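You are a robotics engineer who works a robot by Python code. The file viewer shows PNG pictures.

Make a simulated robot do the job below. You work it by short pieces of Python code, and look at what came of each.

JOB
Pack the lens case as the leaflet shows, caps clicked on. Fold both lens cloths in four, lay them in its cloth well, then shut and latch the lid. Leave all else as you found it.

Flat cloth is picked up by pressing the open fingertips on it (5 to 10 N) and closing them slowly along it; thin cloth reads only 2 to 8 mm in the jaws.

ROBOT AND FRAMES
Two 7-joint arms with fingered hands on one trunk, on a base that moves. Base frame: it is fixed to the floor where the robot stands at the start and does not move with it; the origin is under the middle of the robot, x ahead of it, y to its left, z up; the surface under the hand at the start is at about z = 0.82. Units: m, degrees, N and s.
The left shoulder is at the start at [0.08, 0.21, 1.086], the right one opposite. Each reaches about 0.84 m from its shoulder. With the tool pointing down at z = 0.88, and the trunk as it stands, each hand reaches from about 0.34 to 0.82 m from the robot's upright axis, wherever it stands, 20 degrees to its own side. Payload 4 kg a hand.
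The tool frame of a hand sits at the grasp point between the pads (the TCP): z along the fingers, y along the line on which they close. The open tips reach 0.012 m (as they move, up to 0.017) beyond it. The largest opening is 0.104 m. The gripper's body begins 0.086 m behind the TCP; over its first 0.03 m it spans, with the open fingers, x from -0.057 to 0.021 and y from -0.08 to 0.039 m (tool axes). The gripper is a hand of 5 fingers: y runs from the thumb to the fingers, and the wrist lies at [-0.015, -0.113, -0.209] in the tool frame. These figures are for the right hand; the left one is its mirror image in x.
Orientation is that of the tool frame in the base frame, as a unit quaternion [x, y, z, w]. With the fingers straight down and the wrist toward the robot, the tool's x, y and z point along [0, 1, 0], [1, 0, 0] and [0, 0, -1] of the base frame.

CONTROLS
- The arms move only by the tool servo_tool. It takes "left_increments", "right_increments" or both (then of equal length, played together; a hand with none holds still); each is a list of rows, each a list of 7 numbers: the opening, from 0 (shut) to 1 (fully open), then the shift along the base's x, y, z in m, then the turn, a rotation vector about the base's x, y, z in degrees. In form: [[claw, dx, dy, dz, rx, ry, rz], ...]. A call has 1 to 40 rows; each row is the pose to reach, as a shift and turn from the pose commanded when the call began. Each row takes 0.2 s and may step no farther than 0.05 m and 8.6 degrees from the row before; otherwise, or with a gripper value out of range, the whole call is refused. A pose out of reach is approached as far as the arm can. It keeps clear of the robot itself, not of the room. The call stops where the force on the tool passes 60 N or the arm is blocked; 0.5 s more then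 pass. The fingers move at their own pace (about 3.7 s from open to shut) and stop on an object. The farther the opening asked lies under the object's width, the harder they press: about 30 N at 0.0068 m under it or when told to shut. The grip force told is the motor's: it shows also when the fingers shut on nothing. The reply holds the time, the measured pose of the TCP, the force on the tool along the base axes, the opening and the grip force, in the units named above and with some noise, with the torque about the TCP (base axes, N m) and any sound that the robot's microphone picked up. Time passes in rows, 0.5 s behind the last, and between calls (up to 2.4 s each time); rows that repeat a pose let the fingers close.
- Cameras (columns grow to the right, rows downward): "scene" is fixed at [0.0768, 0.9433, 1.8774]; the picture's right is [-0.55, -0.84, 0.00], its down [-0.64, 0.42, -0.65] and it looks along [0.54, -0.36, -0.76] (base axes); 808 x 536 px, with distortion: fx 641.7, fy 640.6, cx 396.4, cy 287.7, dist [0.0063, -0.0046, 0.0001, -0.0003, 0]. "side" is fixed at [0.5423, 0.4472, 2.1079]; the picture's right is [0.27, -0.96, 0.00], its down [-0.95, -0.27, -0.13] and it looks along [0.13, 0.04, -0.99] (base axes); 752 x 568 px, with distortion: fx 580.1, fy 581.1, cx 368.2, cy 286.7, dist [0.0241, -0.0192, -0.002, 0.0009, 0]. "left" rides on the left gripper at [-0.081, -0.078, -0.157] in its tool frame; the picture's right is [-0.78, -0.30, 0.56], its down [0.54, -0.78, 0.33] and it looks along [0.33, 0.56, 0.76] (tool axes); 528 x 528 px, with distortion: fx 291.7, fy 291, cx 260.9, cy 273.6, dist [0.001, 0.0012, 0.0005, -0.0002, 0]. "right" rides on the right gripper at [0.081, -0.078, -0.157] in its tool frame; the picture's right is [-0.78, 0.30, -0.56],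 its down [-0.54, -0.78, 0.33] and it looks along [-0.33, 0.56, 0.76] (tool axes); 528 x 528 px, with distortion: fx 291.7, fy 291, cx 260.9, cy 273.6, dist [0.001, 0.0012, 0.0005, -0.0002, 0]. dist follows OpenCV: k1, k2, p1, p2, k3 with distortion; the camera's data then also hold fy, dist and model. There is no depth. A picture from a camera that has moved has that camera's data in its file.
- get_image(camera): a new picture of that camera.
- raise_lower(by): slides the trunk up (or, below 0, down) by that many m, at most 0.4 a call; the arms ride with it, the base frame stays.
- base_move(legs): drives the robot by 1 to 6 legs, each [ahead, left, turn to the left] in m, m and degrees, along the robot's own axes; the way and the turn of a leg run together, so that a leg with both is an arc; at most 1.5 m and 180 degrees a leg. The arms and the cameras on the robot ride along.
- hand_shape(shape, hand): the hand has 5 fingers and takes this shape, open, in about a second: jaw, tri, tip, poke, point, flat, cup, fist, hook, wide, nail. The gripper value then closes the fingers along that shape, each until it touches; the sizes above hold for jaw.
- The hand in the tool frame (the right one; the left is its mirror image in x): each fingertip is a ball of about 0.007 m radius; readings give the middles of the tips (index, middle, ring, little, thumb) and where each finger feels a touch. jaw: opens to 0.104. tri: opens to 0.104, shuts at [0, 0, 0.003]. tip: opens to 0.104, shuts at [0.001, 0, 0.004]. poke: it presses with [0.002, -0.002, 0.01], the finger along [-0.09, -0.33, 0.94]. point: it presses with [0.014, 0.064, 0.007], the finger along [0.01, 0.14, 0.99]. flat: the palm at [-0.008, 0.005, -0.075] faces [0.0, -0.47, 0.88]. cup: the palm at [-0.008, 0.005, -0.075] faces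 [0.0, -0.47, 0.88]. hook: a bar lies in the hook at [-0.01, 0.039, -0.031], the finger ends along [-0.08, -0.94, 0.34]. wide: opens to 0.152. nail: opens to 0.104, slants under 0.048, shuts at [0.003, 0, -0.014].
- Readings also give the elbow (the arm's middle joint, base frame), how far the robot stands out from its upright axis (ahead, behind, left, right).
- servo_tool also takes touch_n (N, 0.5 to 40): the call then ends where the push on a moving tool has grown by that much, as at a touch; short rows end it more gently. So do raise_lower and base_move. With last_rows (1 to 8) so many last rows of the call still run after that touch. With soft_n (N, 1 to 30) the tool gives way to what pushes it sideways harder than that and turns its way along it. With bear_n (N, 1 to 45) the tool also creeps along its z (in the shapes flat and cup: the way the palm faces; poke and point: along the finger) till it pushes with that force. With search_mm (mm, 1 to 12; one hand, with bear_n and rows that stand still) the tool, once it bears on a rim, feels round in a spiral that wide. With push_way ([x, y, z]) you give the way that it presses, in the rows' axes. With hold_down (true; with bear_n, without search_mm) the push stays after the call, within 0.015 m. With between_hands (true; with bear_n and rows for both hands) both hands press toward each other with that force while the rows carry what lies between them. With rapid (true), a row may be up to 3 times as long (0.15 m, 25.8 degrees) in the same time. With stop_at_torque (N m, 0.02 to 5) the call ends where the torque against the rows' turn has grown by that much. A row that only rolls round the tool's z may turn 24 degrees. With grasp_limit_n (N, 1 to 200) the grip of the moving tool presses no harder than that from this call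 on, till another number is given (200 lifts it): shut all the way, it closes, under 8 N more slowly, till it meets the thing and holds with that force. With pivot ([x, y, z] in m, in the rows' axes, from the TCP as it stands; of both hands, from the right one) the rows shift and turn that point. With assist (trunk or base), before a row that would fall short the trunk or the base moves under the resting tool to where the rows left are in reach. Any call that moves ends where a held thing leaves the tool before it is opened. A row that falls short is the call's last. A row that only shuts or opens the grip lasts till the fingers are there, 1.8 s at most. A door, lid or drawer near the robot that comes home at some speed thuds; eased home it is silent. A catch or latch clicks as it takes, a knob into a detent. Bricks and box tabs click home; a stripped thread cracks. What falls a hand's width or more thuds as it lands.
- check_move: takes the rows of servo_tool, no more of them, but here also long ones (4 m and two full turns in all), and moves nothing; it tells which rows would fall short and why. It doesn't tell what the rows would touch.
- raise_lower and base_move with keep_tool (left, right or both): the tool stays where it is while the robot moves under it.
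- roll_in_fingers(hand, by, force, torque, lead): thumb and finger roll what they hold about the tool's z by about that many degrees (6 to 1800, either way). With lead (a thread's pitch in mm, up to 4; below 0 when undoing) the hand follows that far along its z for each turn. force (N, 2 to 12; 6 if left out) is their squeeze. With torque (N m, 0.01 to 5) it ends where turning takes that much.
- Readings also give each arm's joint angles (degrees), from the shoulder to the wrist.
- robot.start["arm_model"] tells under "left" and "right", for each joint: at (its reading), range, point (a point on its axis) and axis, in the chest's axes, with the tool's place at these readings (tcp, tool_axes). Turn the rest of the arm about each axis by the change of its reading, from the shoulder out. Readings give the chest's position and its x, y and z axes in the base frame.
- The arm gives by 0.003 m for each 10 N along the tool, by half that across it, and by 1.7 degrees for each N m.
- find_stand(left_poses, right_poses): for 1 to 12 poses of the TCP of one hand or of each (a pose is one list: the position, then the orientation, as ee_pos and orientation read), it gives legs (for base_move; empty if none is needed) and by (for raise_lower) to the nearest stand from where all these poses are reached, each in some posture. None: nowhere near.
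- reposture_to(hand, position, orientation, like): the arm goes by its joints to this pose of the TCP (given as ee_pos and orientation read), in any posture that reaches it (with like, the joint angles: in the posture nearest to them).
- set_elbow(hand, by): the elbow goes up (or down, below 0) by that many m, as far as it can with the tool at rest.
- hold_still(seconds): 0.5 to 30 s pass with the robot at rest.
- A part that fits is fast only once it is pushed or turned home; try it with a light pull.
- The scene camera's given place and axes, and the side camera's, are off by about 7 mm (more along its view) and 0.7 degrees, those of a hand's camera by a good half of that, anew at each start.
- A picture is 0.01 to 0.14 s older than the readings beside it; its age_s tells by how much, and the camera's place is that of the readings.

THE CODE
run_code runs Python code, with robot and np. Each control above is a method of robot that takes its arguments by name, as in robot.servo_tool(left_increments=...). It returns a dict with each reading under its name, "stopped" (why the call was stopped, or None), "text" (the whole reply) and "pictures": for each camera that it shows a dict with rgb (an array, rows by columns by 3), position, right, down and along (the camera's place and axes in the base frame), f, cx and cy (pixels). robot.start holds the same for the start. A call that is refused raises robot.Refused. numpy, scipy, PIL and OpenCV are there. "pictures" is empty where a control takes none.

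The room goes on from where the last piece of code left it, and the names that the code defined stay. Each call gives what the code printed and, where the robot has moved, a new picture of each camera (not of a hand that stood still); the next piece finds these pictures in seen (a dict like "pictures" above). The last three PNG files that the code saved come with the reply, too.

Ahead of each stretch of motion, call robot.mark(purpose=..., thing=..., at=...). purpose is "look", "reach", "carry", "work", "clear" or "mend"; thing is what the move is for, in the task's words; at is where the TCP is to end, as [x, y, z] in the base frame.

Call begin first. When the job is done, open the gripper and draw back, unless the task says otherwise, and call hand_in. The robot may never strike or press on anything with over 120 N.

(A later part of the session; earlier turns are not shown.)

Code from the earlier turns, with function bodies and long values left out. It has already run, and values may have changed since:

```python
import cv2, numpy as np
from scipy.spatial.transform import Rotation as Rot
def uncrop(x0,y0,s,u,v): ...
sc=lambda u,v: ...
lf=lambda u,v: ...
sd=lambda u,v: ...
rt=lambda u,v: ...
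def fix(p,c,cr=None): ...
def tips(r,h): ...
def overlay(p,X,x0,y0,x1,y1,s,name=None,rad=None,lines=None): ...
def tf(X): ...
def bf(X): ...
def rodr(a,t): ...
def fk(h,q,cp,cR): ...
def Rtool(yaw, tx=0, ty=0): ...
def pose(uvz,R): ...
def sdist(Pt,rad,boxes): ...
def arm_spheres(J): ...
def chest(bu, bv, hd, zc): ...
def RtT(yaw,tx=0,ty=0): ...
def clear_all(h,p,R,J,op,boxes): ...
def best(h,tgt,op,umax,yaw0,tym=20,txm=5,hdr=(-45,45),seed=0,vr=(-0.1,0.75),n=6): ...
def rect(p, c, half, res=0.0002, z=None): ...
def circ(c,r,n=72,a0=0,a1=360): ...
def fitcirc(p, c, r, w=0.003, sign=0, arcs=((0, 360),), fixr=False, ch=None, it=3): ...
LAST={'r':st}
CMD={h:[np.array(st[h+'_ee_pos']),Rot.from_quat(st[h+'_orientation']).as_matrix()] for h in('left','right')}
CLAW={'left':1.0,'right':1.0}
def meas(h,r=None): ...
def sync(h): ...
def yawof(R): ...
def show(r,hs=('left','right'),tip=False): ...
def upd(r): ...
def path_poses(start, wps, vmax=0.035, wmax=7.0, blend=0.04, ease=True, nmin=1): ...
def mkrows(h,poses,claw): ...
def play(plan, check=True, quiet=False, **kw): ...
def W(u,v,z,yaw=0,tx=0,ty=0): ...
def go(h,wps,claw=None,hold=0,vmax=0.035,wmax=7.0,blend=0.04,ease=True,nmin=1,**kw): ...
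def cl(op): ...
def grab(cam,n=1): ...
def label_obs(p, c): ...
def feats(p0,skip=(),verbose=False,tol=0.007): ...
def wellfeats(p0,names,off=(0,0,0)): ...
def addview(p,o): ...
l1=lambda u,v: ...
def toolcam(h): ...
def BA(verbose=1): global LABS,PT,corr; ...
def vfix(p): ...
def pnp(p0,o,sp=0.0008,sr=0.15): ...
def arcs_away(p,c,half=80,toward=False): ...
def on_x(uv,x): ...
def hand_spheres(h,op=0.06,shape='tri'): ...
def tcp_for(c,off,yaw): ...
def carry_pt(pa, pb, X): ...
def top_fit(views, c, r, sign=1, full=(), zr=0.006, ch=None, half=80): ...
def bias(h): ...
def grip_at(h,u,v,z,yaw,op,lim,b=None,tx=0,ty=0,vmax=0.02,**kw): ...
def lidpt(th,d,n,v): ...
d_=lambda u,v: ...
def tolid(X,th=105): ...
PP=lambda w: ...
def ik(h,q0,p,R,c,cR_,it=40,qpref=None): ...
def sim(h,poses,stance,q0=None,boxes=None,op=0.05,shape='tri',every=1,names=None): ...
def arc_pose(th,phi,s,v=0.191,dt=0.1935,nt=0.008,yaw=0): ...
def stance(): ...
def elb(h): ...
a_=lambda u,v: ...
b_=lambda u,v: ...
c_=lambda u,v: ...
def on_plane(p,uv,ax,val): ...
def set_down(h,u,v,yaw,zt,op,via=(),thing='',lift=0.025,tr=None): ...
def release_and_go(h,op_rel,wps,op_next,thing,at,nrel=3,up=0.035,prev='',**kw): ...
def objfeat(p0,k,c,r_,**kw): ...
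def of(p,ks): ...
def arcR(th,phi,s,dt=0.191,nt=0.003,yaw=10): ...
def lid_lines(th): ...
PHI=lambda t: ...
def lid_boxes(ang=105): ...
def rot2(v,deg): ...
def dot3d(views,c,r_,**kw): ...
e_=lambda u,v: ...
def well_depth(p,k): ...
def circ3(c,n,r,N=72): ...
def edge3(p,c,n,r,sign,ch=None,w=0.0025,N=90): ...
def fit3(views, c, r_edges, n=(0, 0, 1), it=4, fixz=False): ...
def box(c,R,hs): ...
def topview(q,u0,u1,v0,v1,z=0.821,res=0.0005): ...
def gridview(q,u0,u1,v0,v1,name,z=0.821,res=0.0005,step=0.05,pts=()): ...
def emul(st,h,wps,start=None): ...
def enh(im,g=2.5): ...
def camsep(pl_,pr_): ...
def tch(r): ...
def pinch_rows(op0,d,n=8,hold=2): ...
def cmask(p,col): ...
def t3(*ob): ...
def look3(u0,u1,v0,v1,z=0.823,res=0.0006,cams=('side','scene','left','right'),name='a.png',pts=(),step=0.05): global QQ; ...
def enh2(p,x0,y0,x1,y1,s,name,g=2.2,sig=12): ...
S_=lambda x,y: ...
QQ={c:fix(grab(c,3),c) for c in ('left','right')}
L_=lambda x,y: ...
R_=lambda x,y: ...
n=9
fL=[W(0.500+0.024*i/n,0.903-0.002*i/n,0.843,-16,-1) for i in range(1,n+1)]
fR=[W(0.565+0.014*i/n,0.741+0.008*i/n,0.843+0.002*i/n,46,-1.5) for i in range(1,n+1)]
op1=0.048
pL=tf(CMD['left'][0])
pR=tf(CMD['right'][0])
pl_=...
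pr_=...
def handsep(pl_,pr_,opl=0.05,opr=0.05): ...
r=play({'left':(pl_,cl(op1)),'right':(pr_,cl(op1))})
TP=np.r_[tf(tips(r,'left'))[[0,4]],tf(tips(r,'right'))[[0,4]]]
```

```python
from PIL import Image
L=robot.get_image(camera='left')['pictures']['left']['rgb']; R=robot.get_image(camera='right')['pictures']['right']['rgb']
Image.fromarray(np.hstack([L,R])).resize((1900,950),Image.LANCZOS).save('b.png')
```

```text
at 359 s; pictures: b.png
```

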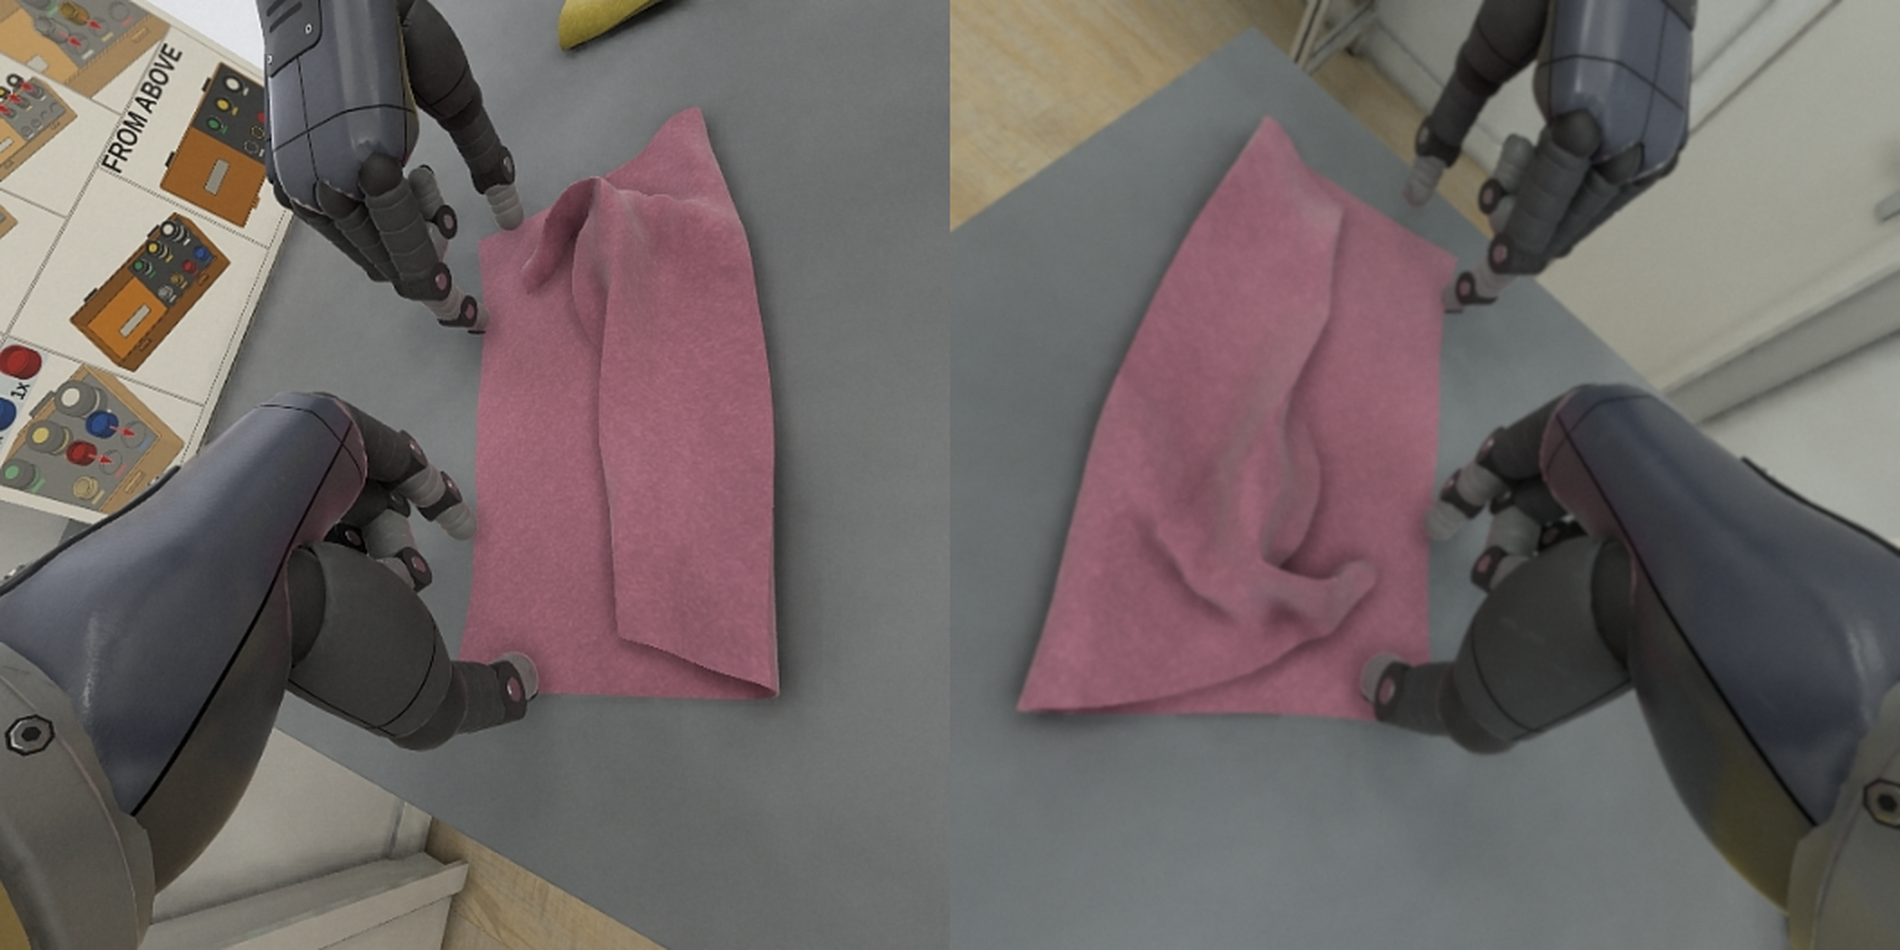

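```python
r=LAST['r']
def tipxy(h,pose,op=None):
    ft=np.array(LAST['r'][h+'_fingertips'])
    T=pose[0]+ft@pose[1].T
    return np.array([tf(T[0]),tf(T[4])])
PR=W(0.602,0.760,0.8335,92,-1.3); PL=W(0.554,0.914,0.8335,-56,-1.4)
print(tipxy('right',PR)); print(tipxy('left',PL))
pts=[tuple(x[:2]) for x in tipxy('right',PR)]+[tuple(x[:2]) for x in tipxy('left',PL)]
look3(0.44,0.68,0.66,1.0,z=0.821,res=0.0004,cams=('left','right'),name='a.png',pts=pts,step=0.02)
```

```text
[[0.6007 0.791  0.8298]
 [0.6032 0.7284 0.83  ]]
[[0.5712 0.8891 0.8302]
 [0.5365 0.9405 0.8303]]
at 359 s; pictures: a.png
```

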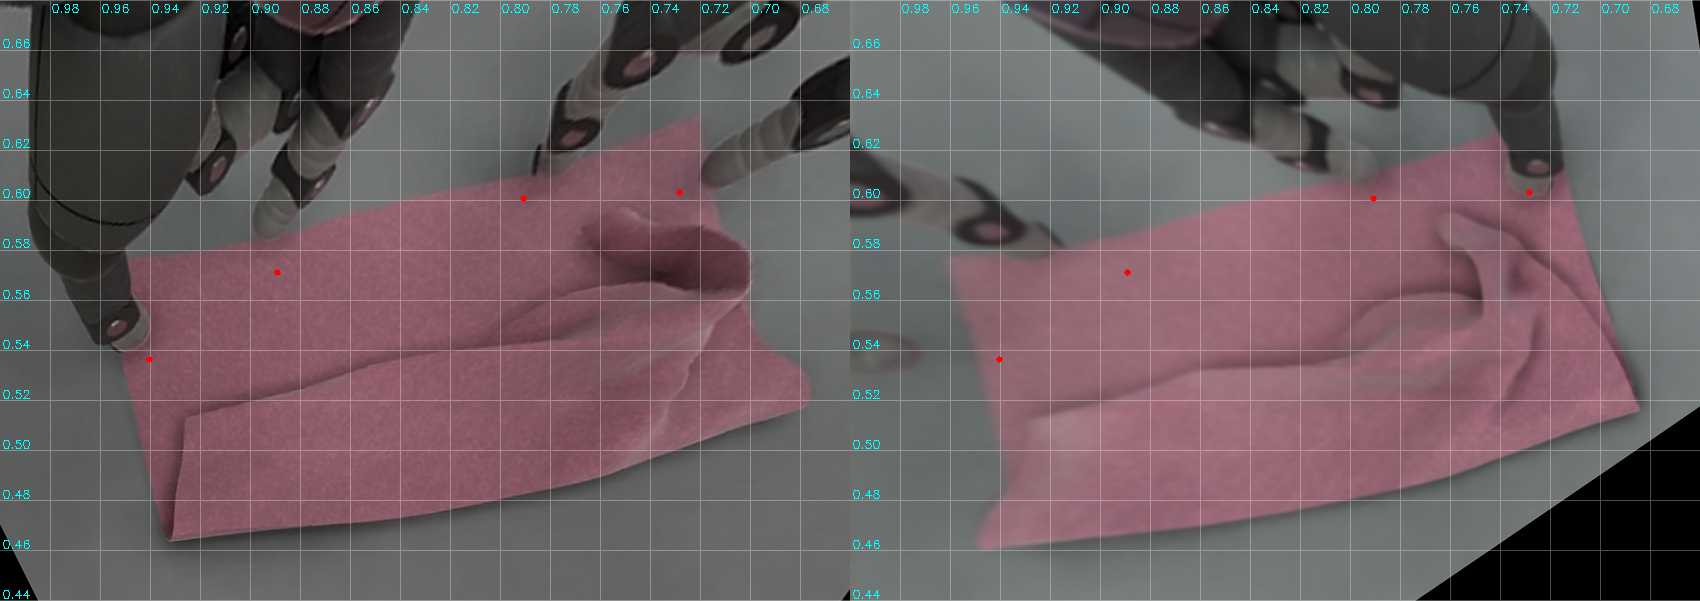

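```python
PR=W(0.6075,0.7615,0.8335,102,-1.3); PL=W(0.554,0.912,0.8335,-56,-1.4)
print(tipxy('right',PR)); print(tipxy('left',PL))
pr=path_poses(CMD['right'],[PR],vmax=0.01,wmax=5); pl=path_poses(CMD['left'],[PL],vmax=0.01,wmax=5)
print(camsep(pl,pr),handsep(pl,pr))
print(robot.check_move(right_increments=mkrows('right',pr,cl(0.048)))['text'][:600])
print(robot.check_move(left_increments=mkrows('left',pl,cl(0.048)))['text'][:600])
show(LAST['r'])
print(bias('left'),bias('right'))
```

```text
[[0.6009 0.7918 0.8298]
 [0.6142 0.7306 0.83  ]]
[[0.5712 0.8871 0.8302]
 [0.5365 0.9385 0.8303]]
0.2812770601043562 0.053747122254946246
every row is in reach
right fingertips at the last pose, as now bent (base frame): [[0.392, 0.914, 0.827], [0.415, 0.886, 0.878], [0.431, 0.89, 0.886], [0.443, 0.894, 0.892], [0.419, 0.858, 0.826]]
every row is in reach
left fingertips at the last pose, as now bent (base frame): [[0.339, 0.998, 0.828], [0.319, 1.028, 0.879], [0.327, 1.043, 0.886], [0.333, 1.053, 0.893], [0.292, 1.04, 0.828]]
t 358.8 stopped: None
  left uvz [0.5579 0.9219 0.8486] cmd [0.559 0.922 0.85 ] yaw -53.1 z [ 0.006 -0.007 -1.   ] F [-0.8 -0.8  1.2] T [0.29, -0.05, 0.19] open 0.0475 grip 0.1 q [75.5, 62.9, -100.8, 97.9, 81.7, -51.3, -34.5]
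  right uvz [0.6058 0.7584 0.8402] cmd [0.606 0.758 0.843] yaw 87.7 z [-0.003  0.01  -1.   ] F [ 0.1  0.8 -1.4] T [0.09, 0.06, 0.11] open 0.0479 grip 0.1 q [12.1, 53.1, -67.5, 65.6, 75.0, -64.9, -48.4]
  | left joints allow a turn about the tool's z of: [160.0, -120.0]
  | right joints allow a turn about the tool's z of: [190.0, -60.0]
[-0.0011 -0.0001 -0.0014] [-0.0002  0.0004 -0.0028]
at 359 s; pictures: scene, side
```

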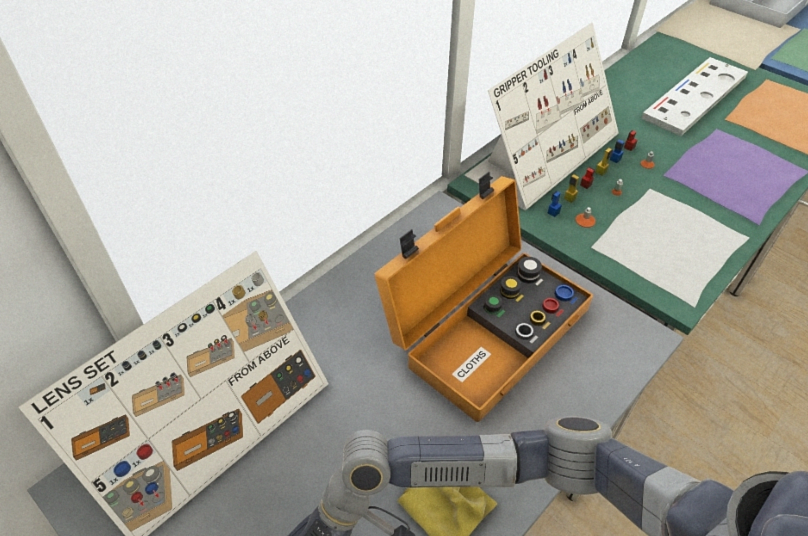

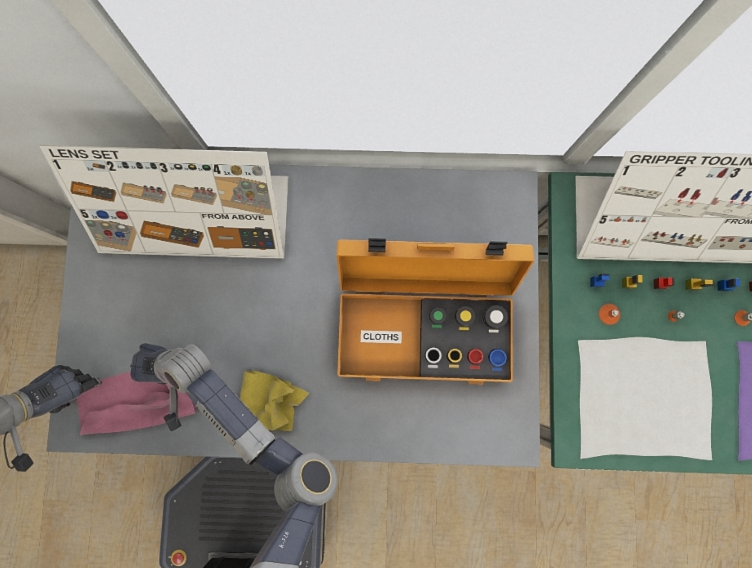

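```python
robot.mark(purpose='mend',thing='pink lens cloth',at=[float(x) for x in PR[0]])
pr=path_poses(CMD['right'],[W(0.6075,0.7612,0.8395,102.3,-1.3)],vmax=0.01,wmax=5)
pl=path_poses(CMD['left'],[W(0.555,0.912,0.846,-56,-1.4)],vmax=0.01,wmax=5)
r=play({'right':(pr,None),'left':(pl,None)})
print(np.round([tf(x) for x in tips(r,'right')[[0,4]]],4))
PRc=W(0.6075,0.7612,0.8345,102.3,-1.3)
r=play({'right':([PRc]*5,None)},bear_n=7.5)
print(np.round([tf(x) for x in tips(r,'right')[[0,4]]],4)); tch(r)
```

```text
t 360.3 stopped: None
  right uvz [0.608  0.7621 0.8365] cmd [0.6075 0.7612 0.8395] yaw 102.0 z [-0.006  0.024 -1.   ] F [-0.1 -0.2 -3.1] T [0.17, 0.11, 0.05] open 0.0479 grip 0.0 q [6.8, 56.5, -65.4, 55.1, 84.3, -70.8, -67.5]
  left uvz [0.5541 0.9124 0.8443] cmd [0.555 0.912 0.846] yaw -55.8 z [ 0.014 -0.02  -1.   ] F [-1.1  0.2 -0.4] T [0.11, -0.26, 0.11] open 0.0475 grip 0.0 q [75.4, 61.7, -101.2, 97.7, 82.7, -51.2, -37.8]
  | left joints allow a turn about the tool's z of: [160.0, -120.0]
  | right joints allow a turn about the tool's z of: [200.0, -50.0]
[[0.6014 0.7924 0.8329]
 [0.6147 0.7312 0.8329]]
t 361.8 stopped: None
  right uvz [0.6084 0.7622 0.8321] cmd [0.6084 0.7622 0.8321] yaw 101.8 z [-0.002  0.014 -1.   ] F [-2.2 -1.5  7.9] T [-0.1, -0.18, 0.01] open 0.0486 grip 0.0 q [6.2, 56.4, -65.3, 54.2, 83.7, -70.4, -67.7]
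  | left_mean force: [-0.58, -0.26, -1.37]
  | right_mean force: [-1.52, -1.61, 9.54]
  | right joints allow a turn about the tool's z of: [200.0, -40.0]
[[0.6019 0.7924 0.8281]
 [0.6149 0.7312 0.8289]]
right_touch: [-, -, -, -, [0.0036, -0.0361, 0.0124]]
at 362 s; pictures: scene, right, left, side
```

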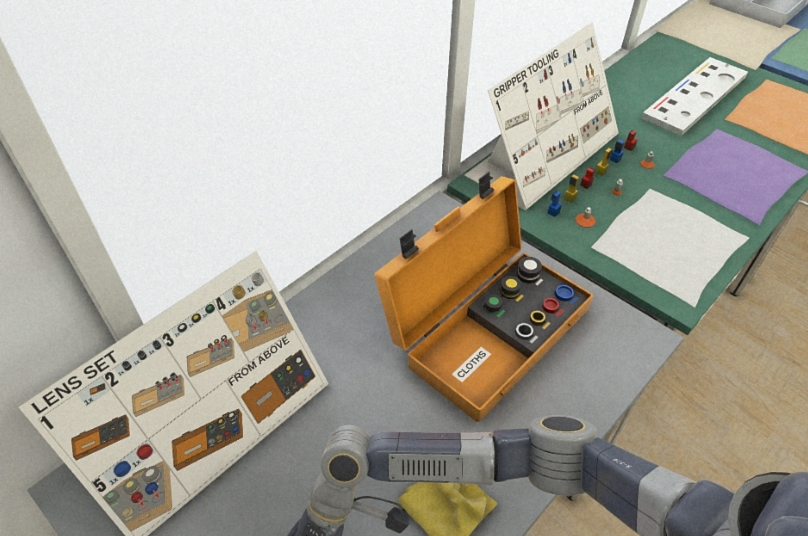

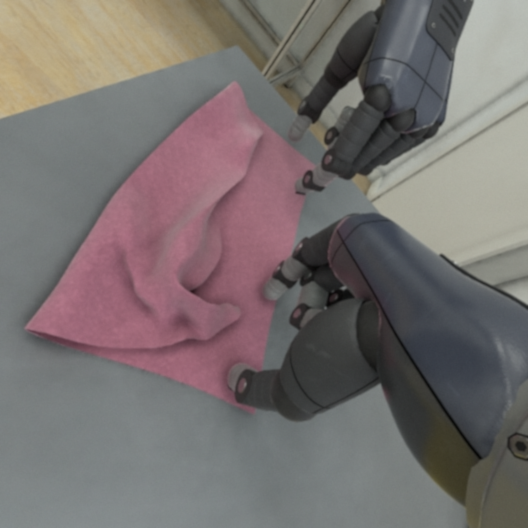

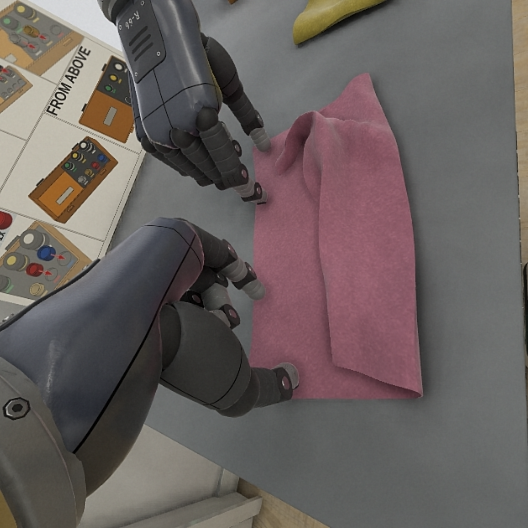

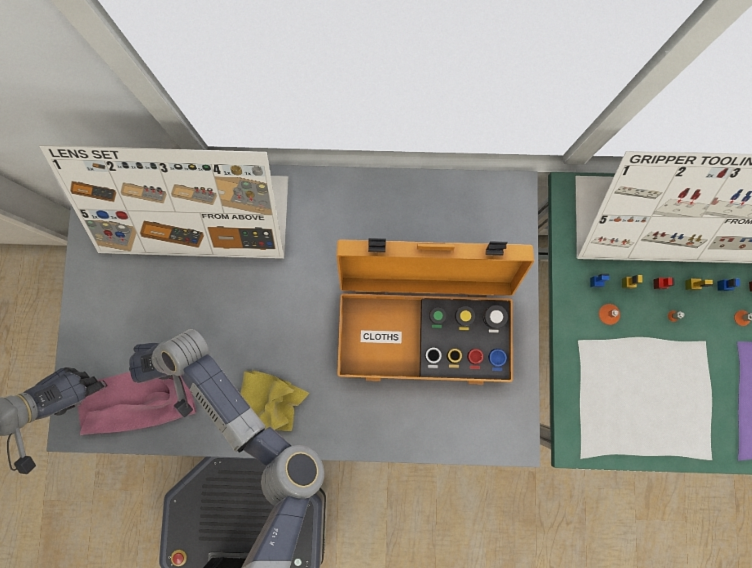

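```python
p,R=CMD['right']
R2=R@Rot.from_rotvec(np.radians([1.0,0,0])).as_matrix()
print(tipxy('right',(p,R2)))
R3=R@Rot.from_rotvec(np.radians([-1.0,0,0])).as_matrix()
print(tipxy('right',(p,R3)))
Rn=R2 if tipxy('right',(p,R2))[0,2]<tipxy('right',(p,R3))[0,2] else R3
r=play({'right':([(p,Rn)]*2,None)},bear_n=7.5)
print(np.round([tf(x) for x in tips(r,'right')[[0,4]]],4)); tch(r)
```

```text
[[0.6019 0.7924 0.8276]
 [0.6149 0.7311 0.8294]]
[[0.6018 0.7925 0.8287]
 [0.6149 0.7313 0.8283]]
t 362.5 stopped: None
  right uvz [0.6079 0.7619 0.8322] cmd [0.6079 0.7619 0.8322] yaw 102.2 z [ 0.002 -0.    -1.   ] F [-1.7 -1.2  6.2] T [-0.09, -0.01, 0.08] open 0.0475 grip 0.2 q [6.0, 56.7, -65.6, 54.4, 83.2, -70.7, -67.2]
  | right joints allow a turn about the tool's z of: [200.0, -40.0]
[[0.6011 0.792  0.8278]
 [0.6147 0.7309 0.8294]]
right_touch: [-, -, -, -, [0.0043, -0.0366, 0.0125]]
at 362 s; pictures: scene, side
```

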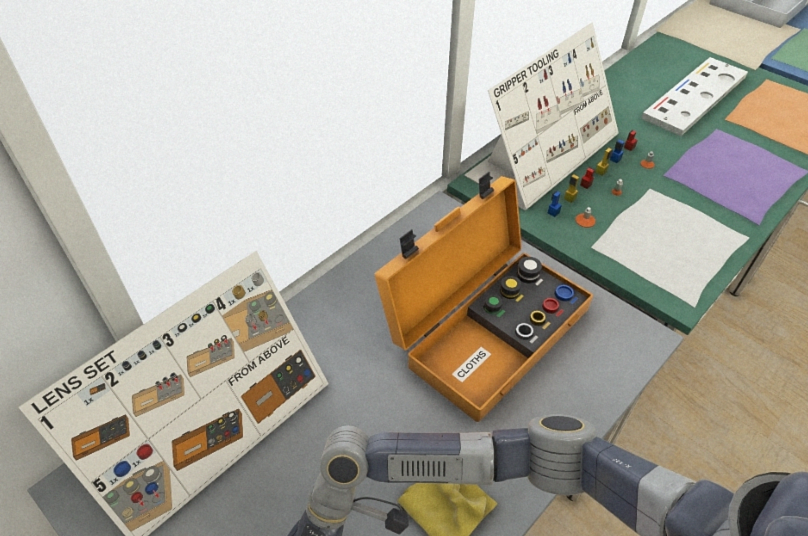

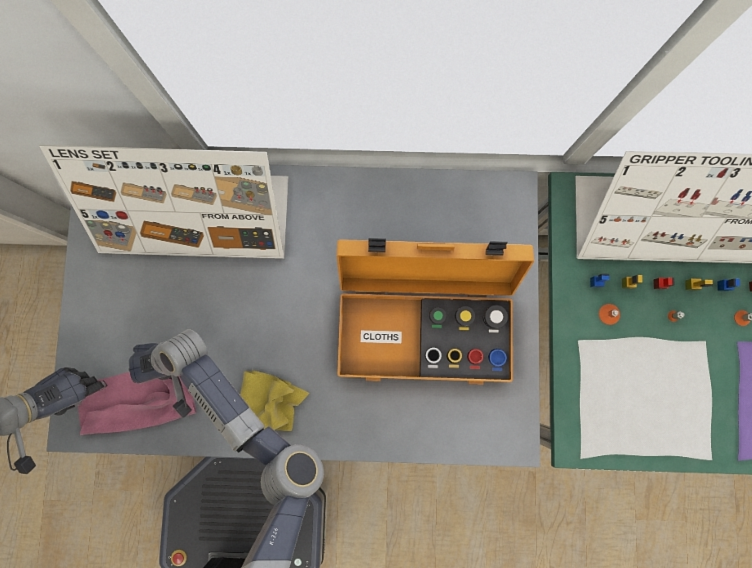

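```python
r=upd(robot.servo_tool(right_increments=[[0]*7]*3,bear_n=7,grasp_limit_n=13)); CLAW['right']=0; sync('right'); show(r,['right'])
print(np.round([tf(x) for x in tips(r,'right')[[0,4]]],4)); tch(r)
r=go('right',[W(0.600,0.770,0.850,100,0)],vmax=0.008,wmax=3)
tch(r)
L=robot.get_image(camera='left')['pictures']['left']['rgb']; R=robot.get_image(camera='right')['pictures']['right']['rgb']
Image.fromarray(np.hstack([L,R])).resize((1900,950),Image.LANCZOS).save('b.png')
```

```text
t 366.0 stopped: None
  right uvz [0.6078 0.7621 0.832 ] cmd [0.6078 0.7621 0.832 ] yaw 102.2 z [ 0.     0.008 -1.   ] F [-2.5 -1.3  6.2] T [0.07, -0.01, 0.08] open 0.0 grip 12.8 q [6.0, 56.5, -65.3, 54.2, 83.4, -70.7, -67.6]
  | left_mean force: [-0.77, -0.66, -1.54]
  | right_mean force: [-2.03, -1.61, 5.9]
  | right joints allow a turn about the tool's z of: [200.0, -40.0]
[[0.6045 0.7606 0.8295]
 [0.6113 0.7537 0.8285]]
t 367.5 stopped: None
  right uvz [0.6    0.7702 0.8445] cmd [0.6  0.77 0.85] yaw 99.9 z [-0.002  0.002 -1.   ] F [-0.3 -1.2 -4.5] T [0.47, 0.14, -0.06] open 0.0 grip 12.8 q [6.8, 56.3, -65.8, 59.0, 81.2, -70.3, -61.1]
  | right joints allow a turn about the tool's z of: [200.0, -50.0]
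at 368 s; pictures: scene, right, side, b.png
```

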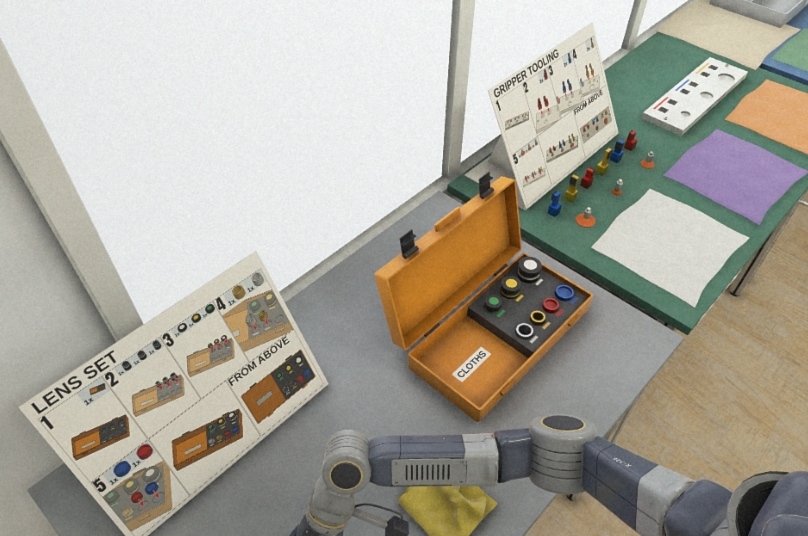

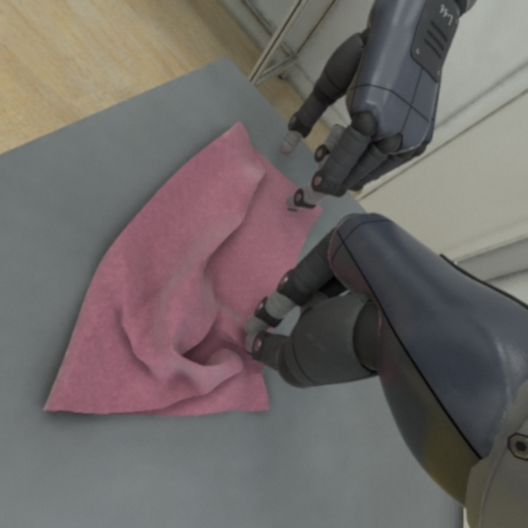

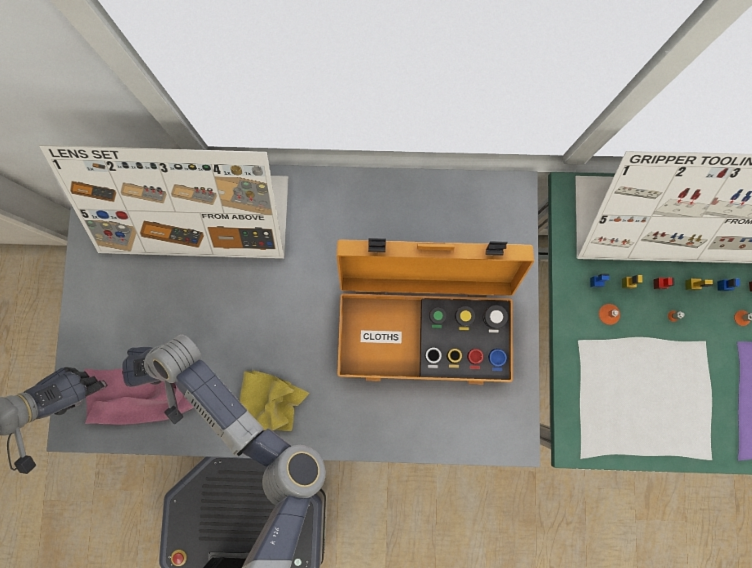

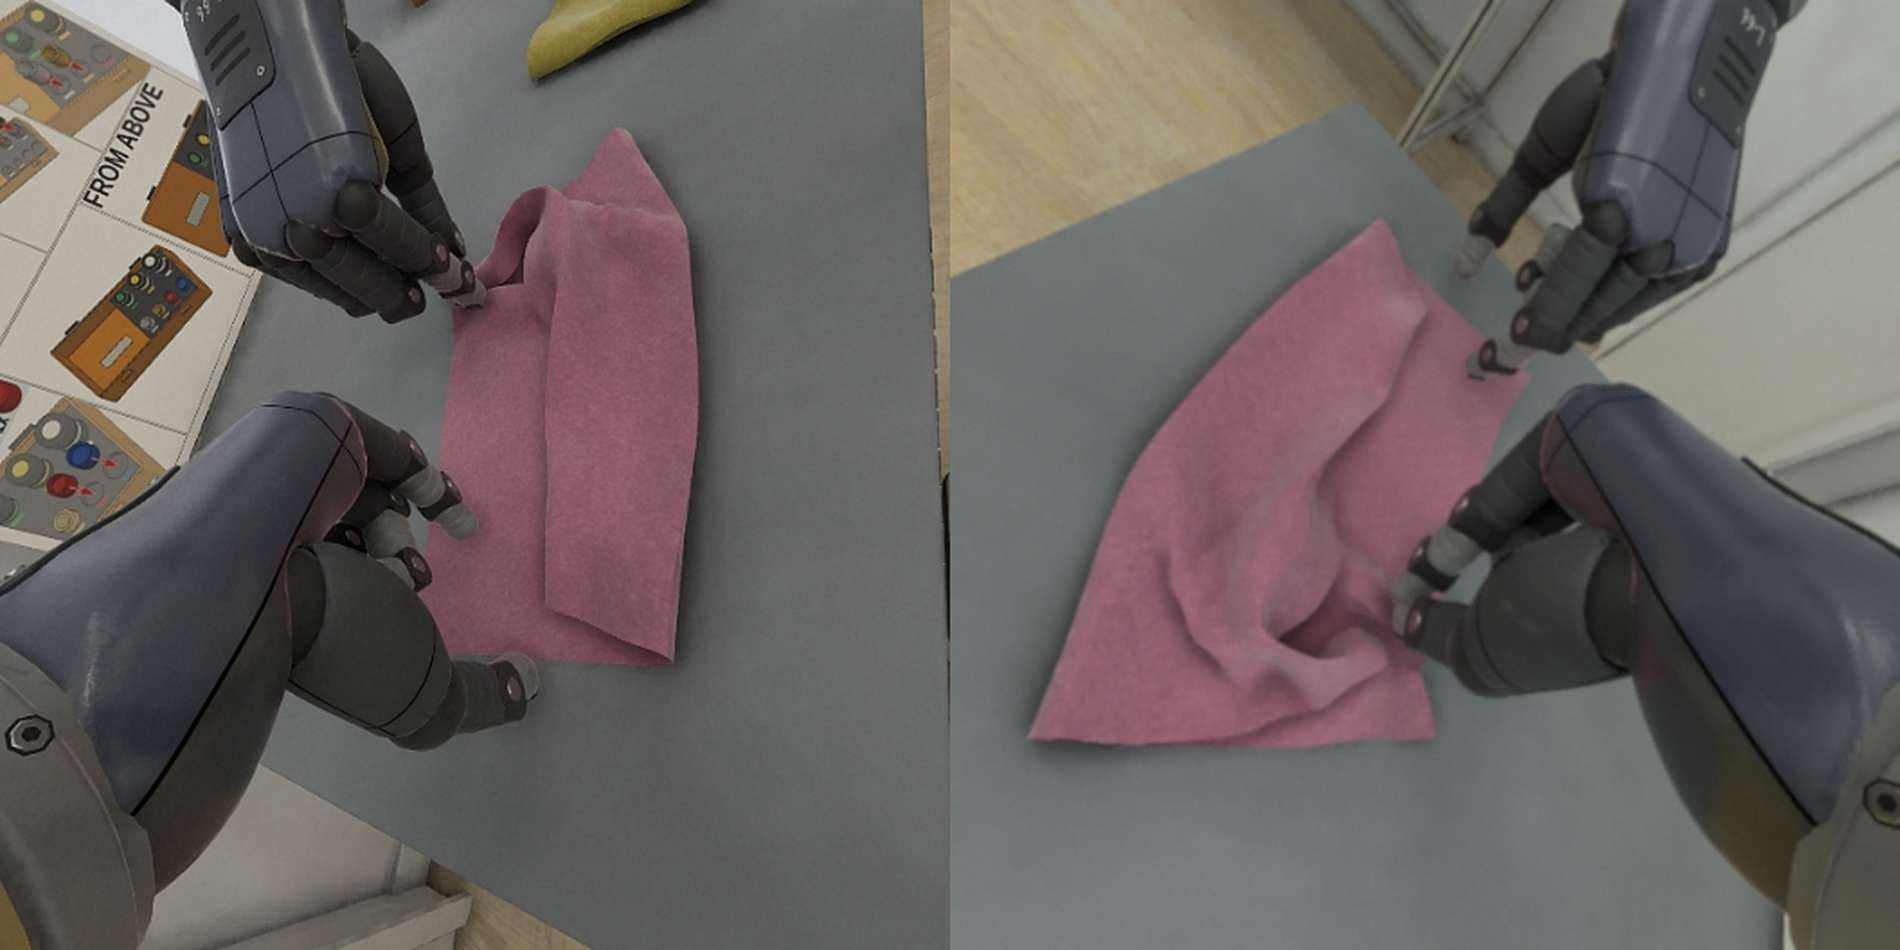

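```python
look3(0.44,0.68,0.66,1.0,z=0.821,res=0.0004,cams=('left','right'),name='a.png',step=0.02)
a=cv2.resize(QQ['right']['rgb'][270:420,170:330],None,fx=5,fy=5,interpolation=cv2.INTER_CUBIC)
b=cv2.resize(QQ['left']['rgb'][80:230,190:350],None,fx=5,fy=5,interpolation=cv2.INTER_CUBIC)
Image.fromarray(np.clip(np.hstack([a,b]).astype(float)*1.4,0,255).astype(np.uint8)).save('b.png')
print(np.round([tf(x) for x in tips(LAST['r'],'right')[[0,4]]],4))
```

```text
[[0.5975 0.7676 0.8427]
 [0.6053 0.763  0.8417]]
at 368 s; pictures: a.png, b.png
```

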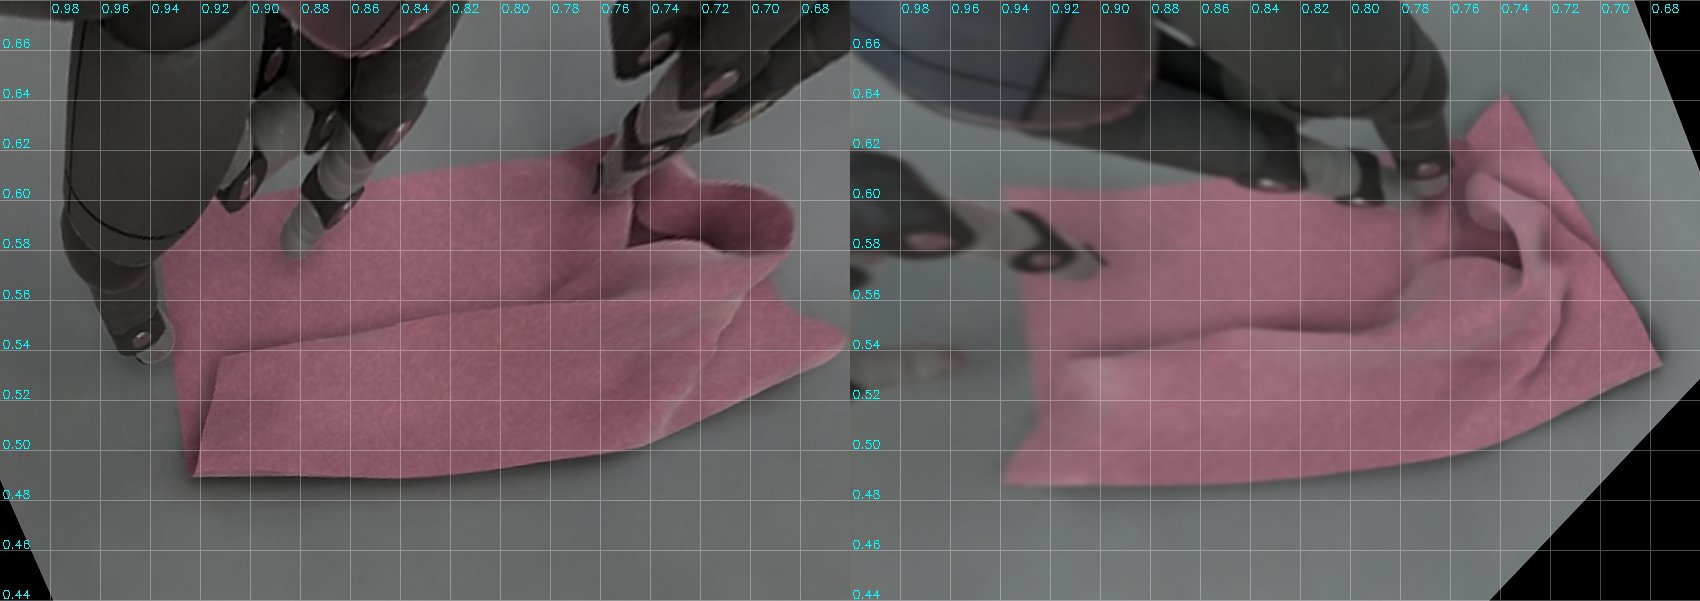

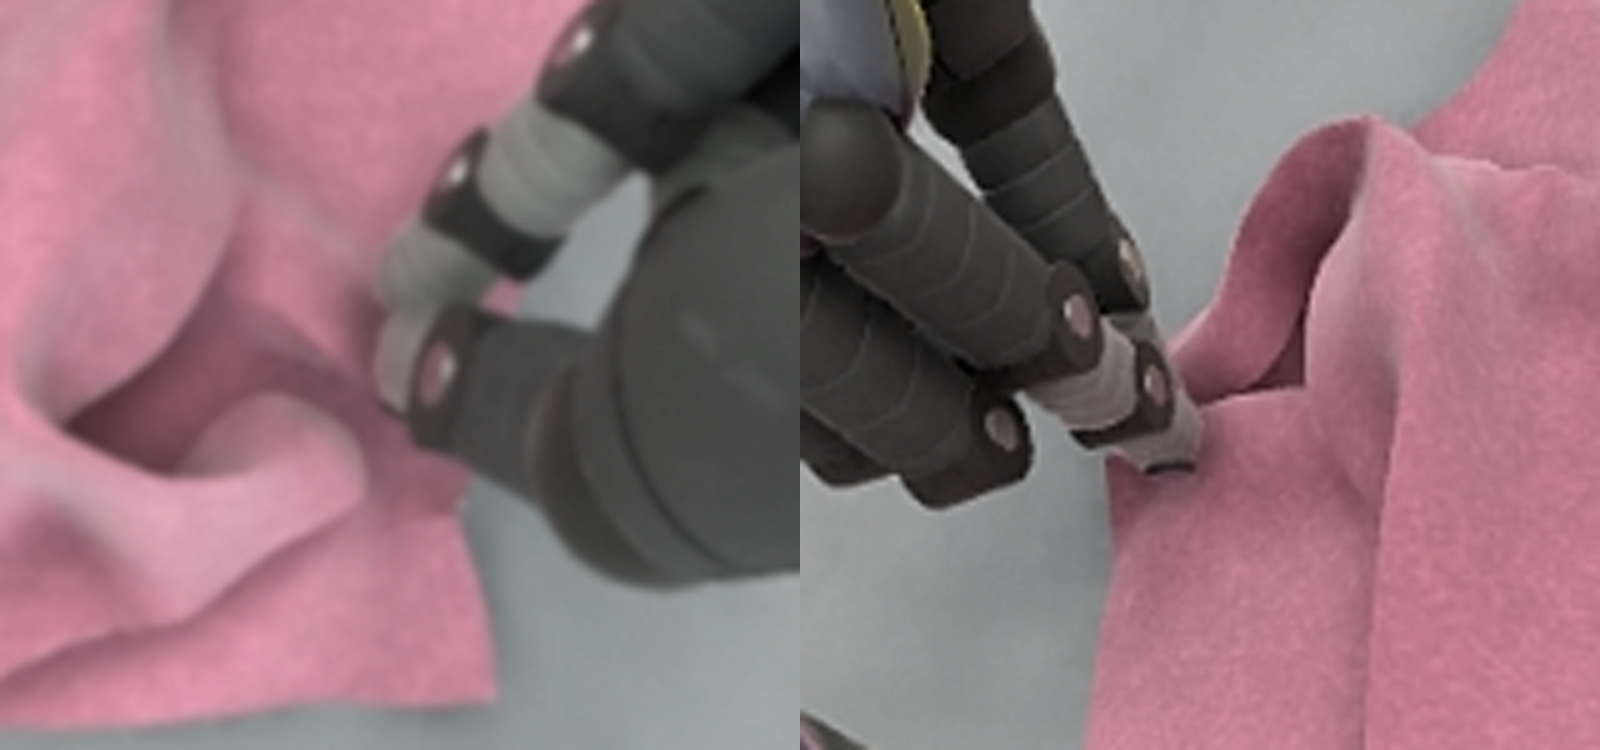

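```python
r=go('right',[W(0.600,0.775,0.866,100,0)],vmax=0.008,wmax=3)
Q0=dict(QQ)
look3(0.44,0.68,0.66,1.0,z=0.821,res=0.0004,cams=('left','right'),name='a.png',step=0.02)
a=cv2.resize(QQ['right']['rgb'][270:420,170:330],None,fx=5,fy=5,interpolation=cv2.INTER_CUBIC)
b=cv2.resize(QQ['left']['rgb'][80:230,190:350],None,fx=5,fy=5,interpolation=cv2.INTER_CUBIC)
Image.fromarray(np.clip(np.hstack([a,b]).astype(float)*1.4,0,255).astype(np.uint8)).save('b.png')
```

```text
t 369.2 stopped: None
  right uvz [0.6001 0.7751 0.861 ] cmd [0.6   0.775 0.866] yaw 99.9 z [-0.002  0.002 -1.   ] F [ 0.5 -0.8 -3.6] T [0.35, 0.32, 0.01] open 0.0 grip 3.0 q [6.3, 57.7, -65.0, 60.1, 81.3, -71.6, -59.1]
  | right joints allow a turn about the tool's z of: [200.0, -50.0]
at 369 s; pictures: scene, right, side, a.png, b.png
```

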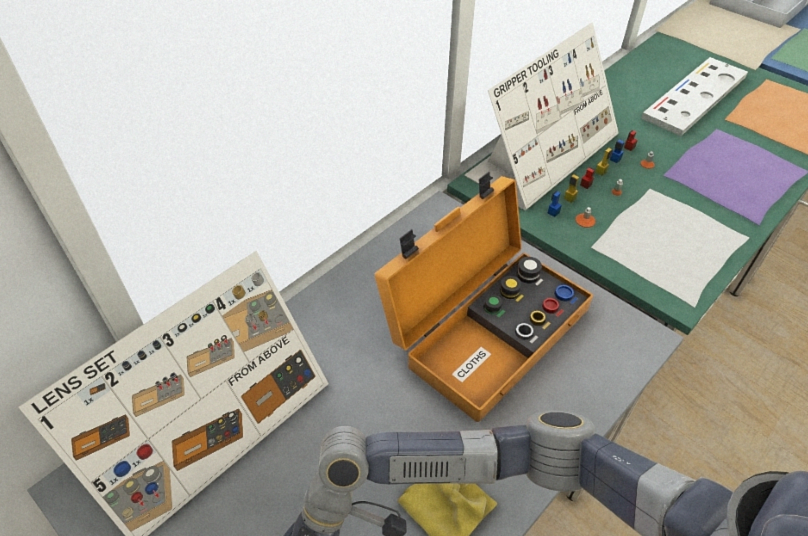

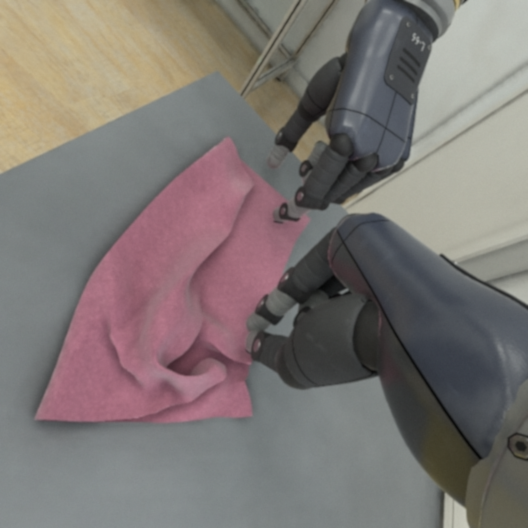

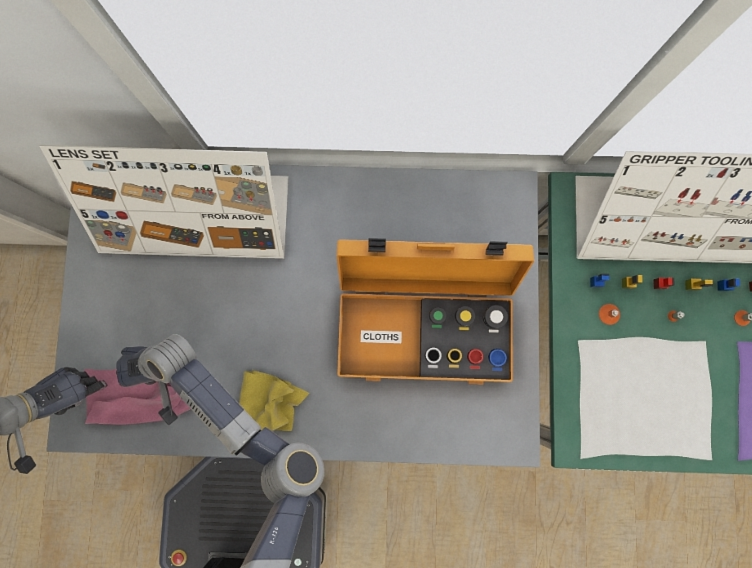

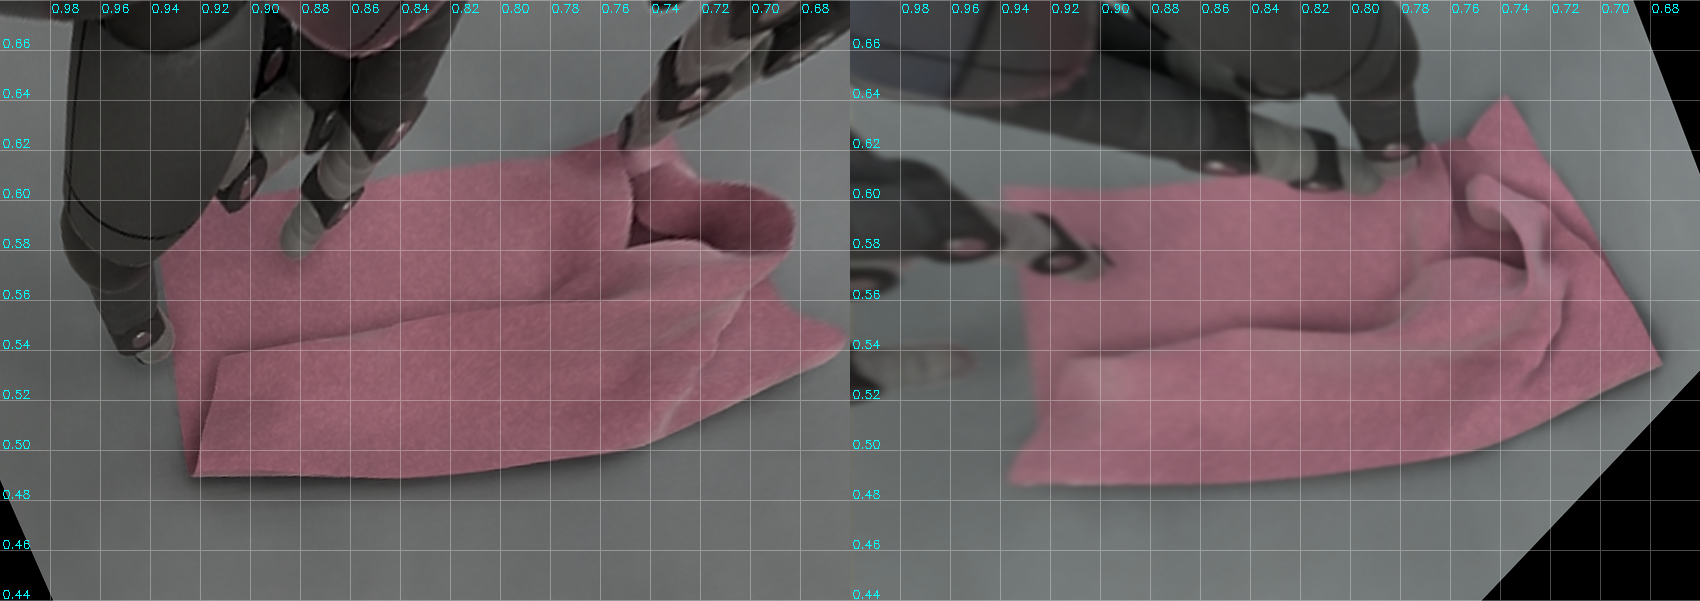

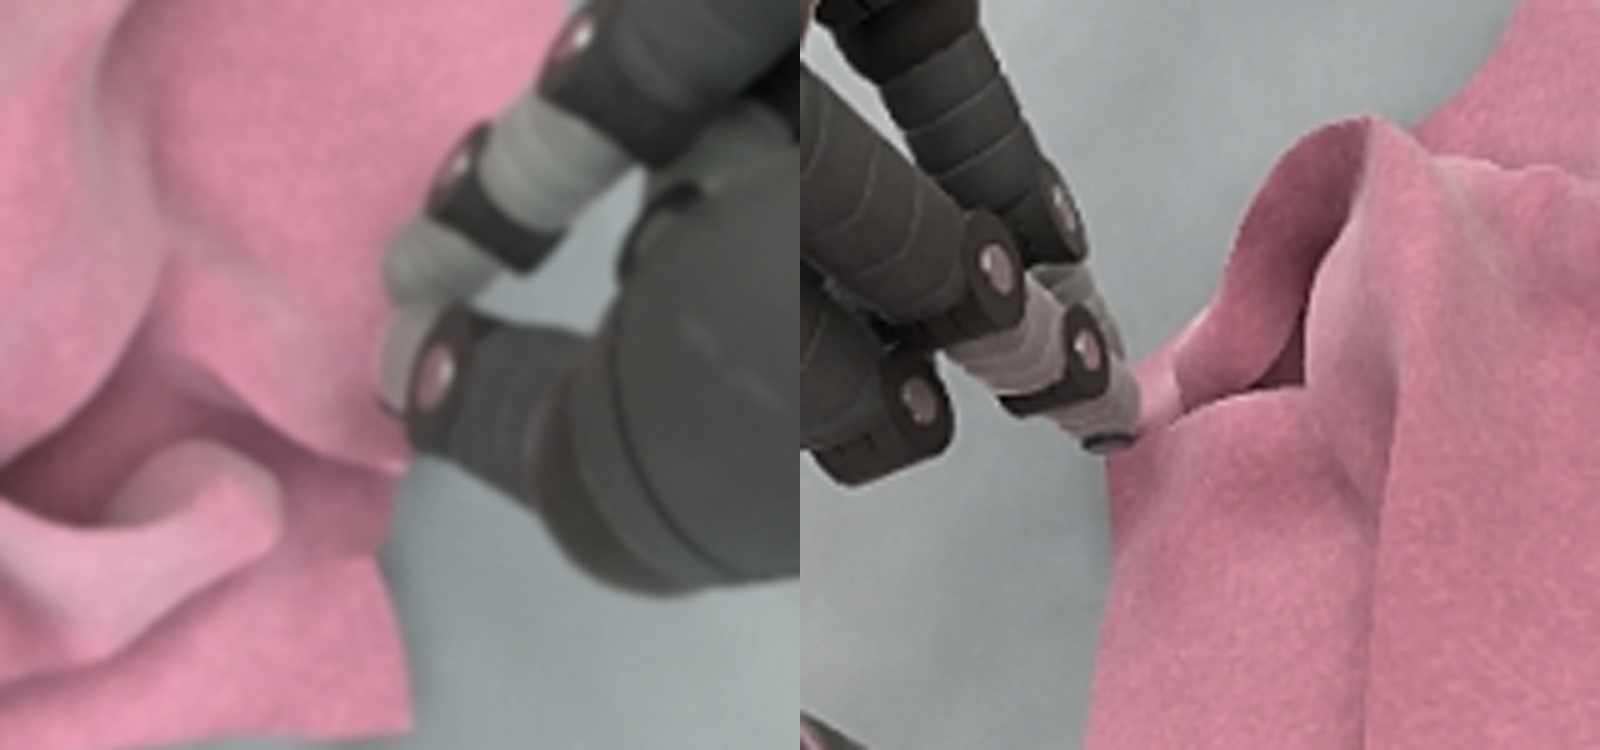

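```python
enh2(QQ['right'],160,290,280,430,8,'a.png',1.8)
enh2(QQ['left'],230,80,330,200,9,'b.png',1.8)
for c in('left','right'): print(c,tf(QQ[c]['position']))
```

```text
left [0.4421 0.9342 1.0015]
right [0.5339 0.6842 1.0141]
at 369 s; pictures: a.png, b.png
```

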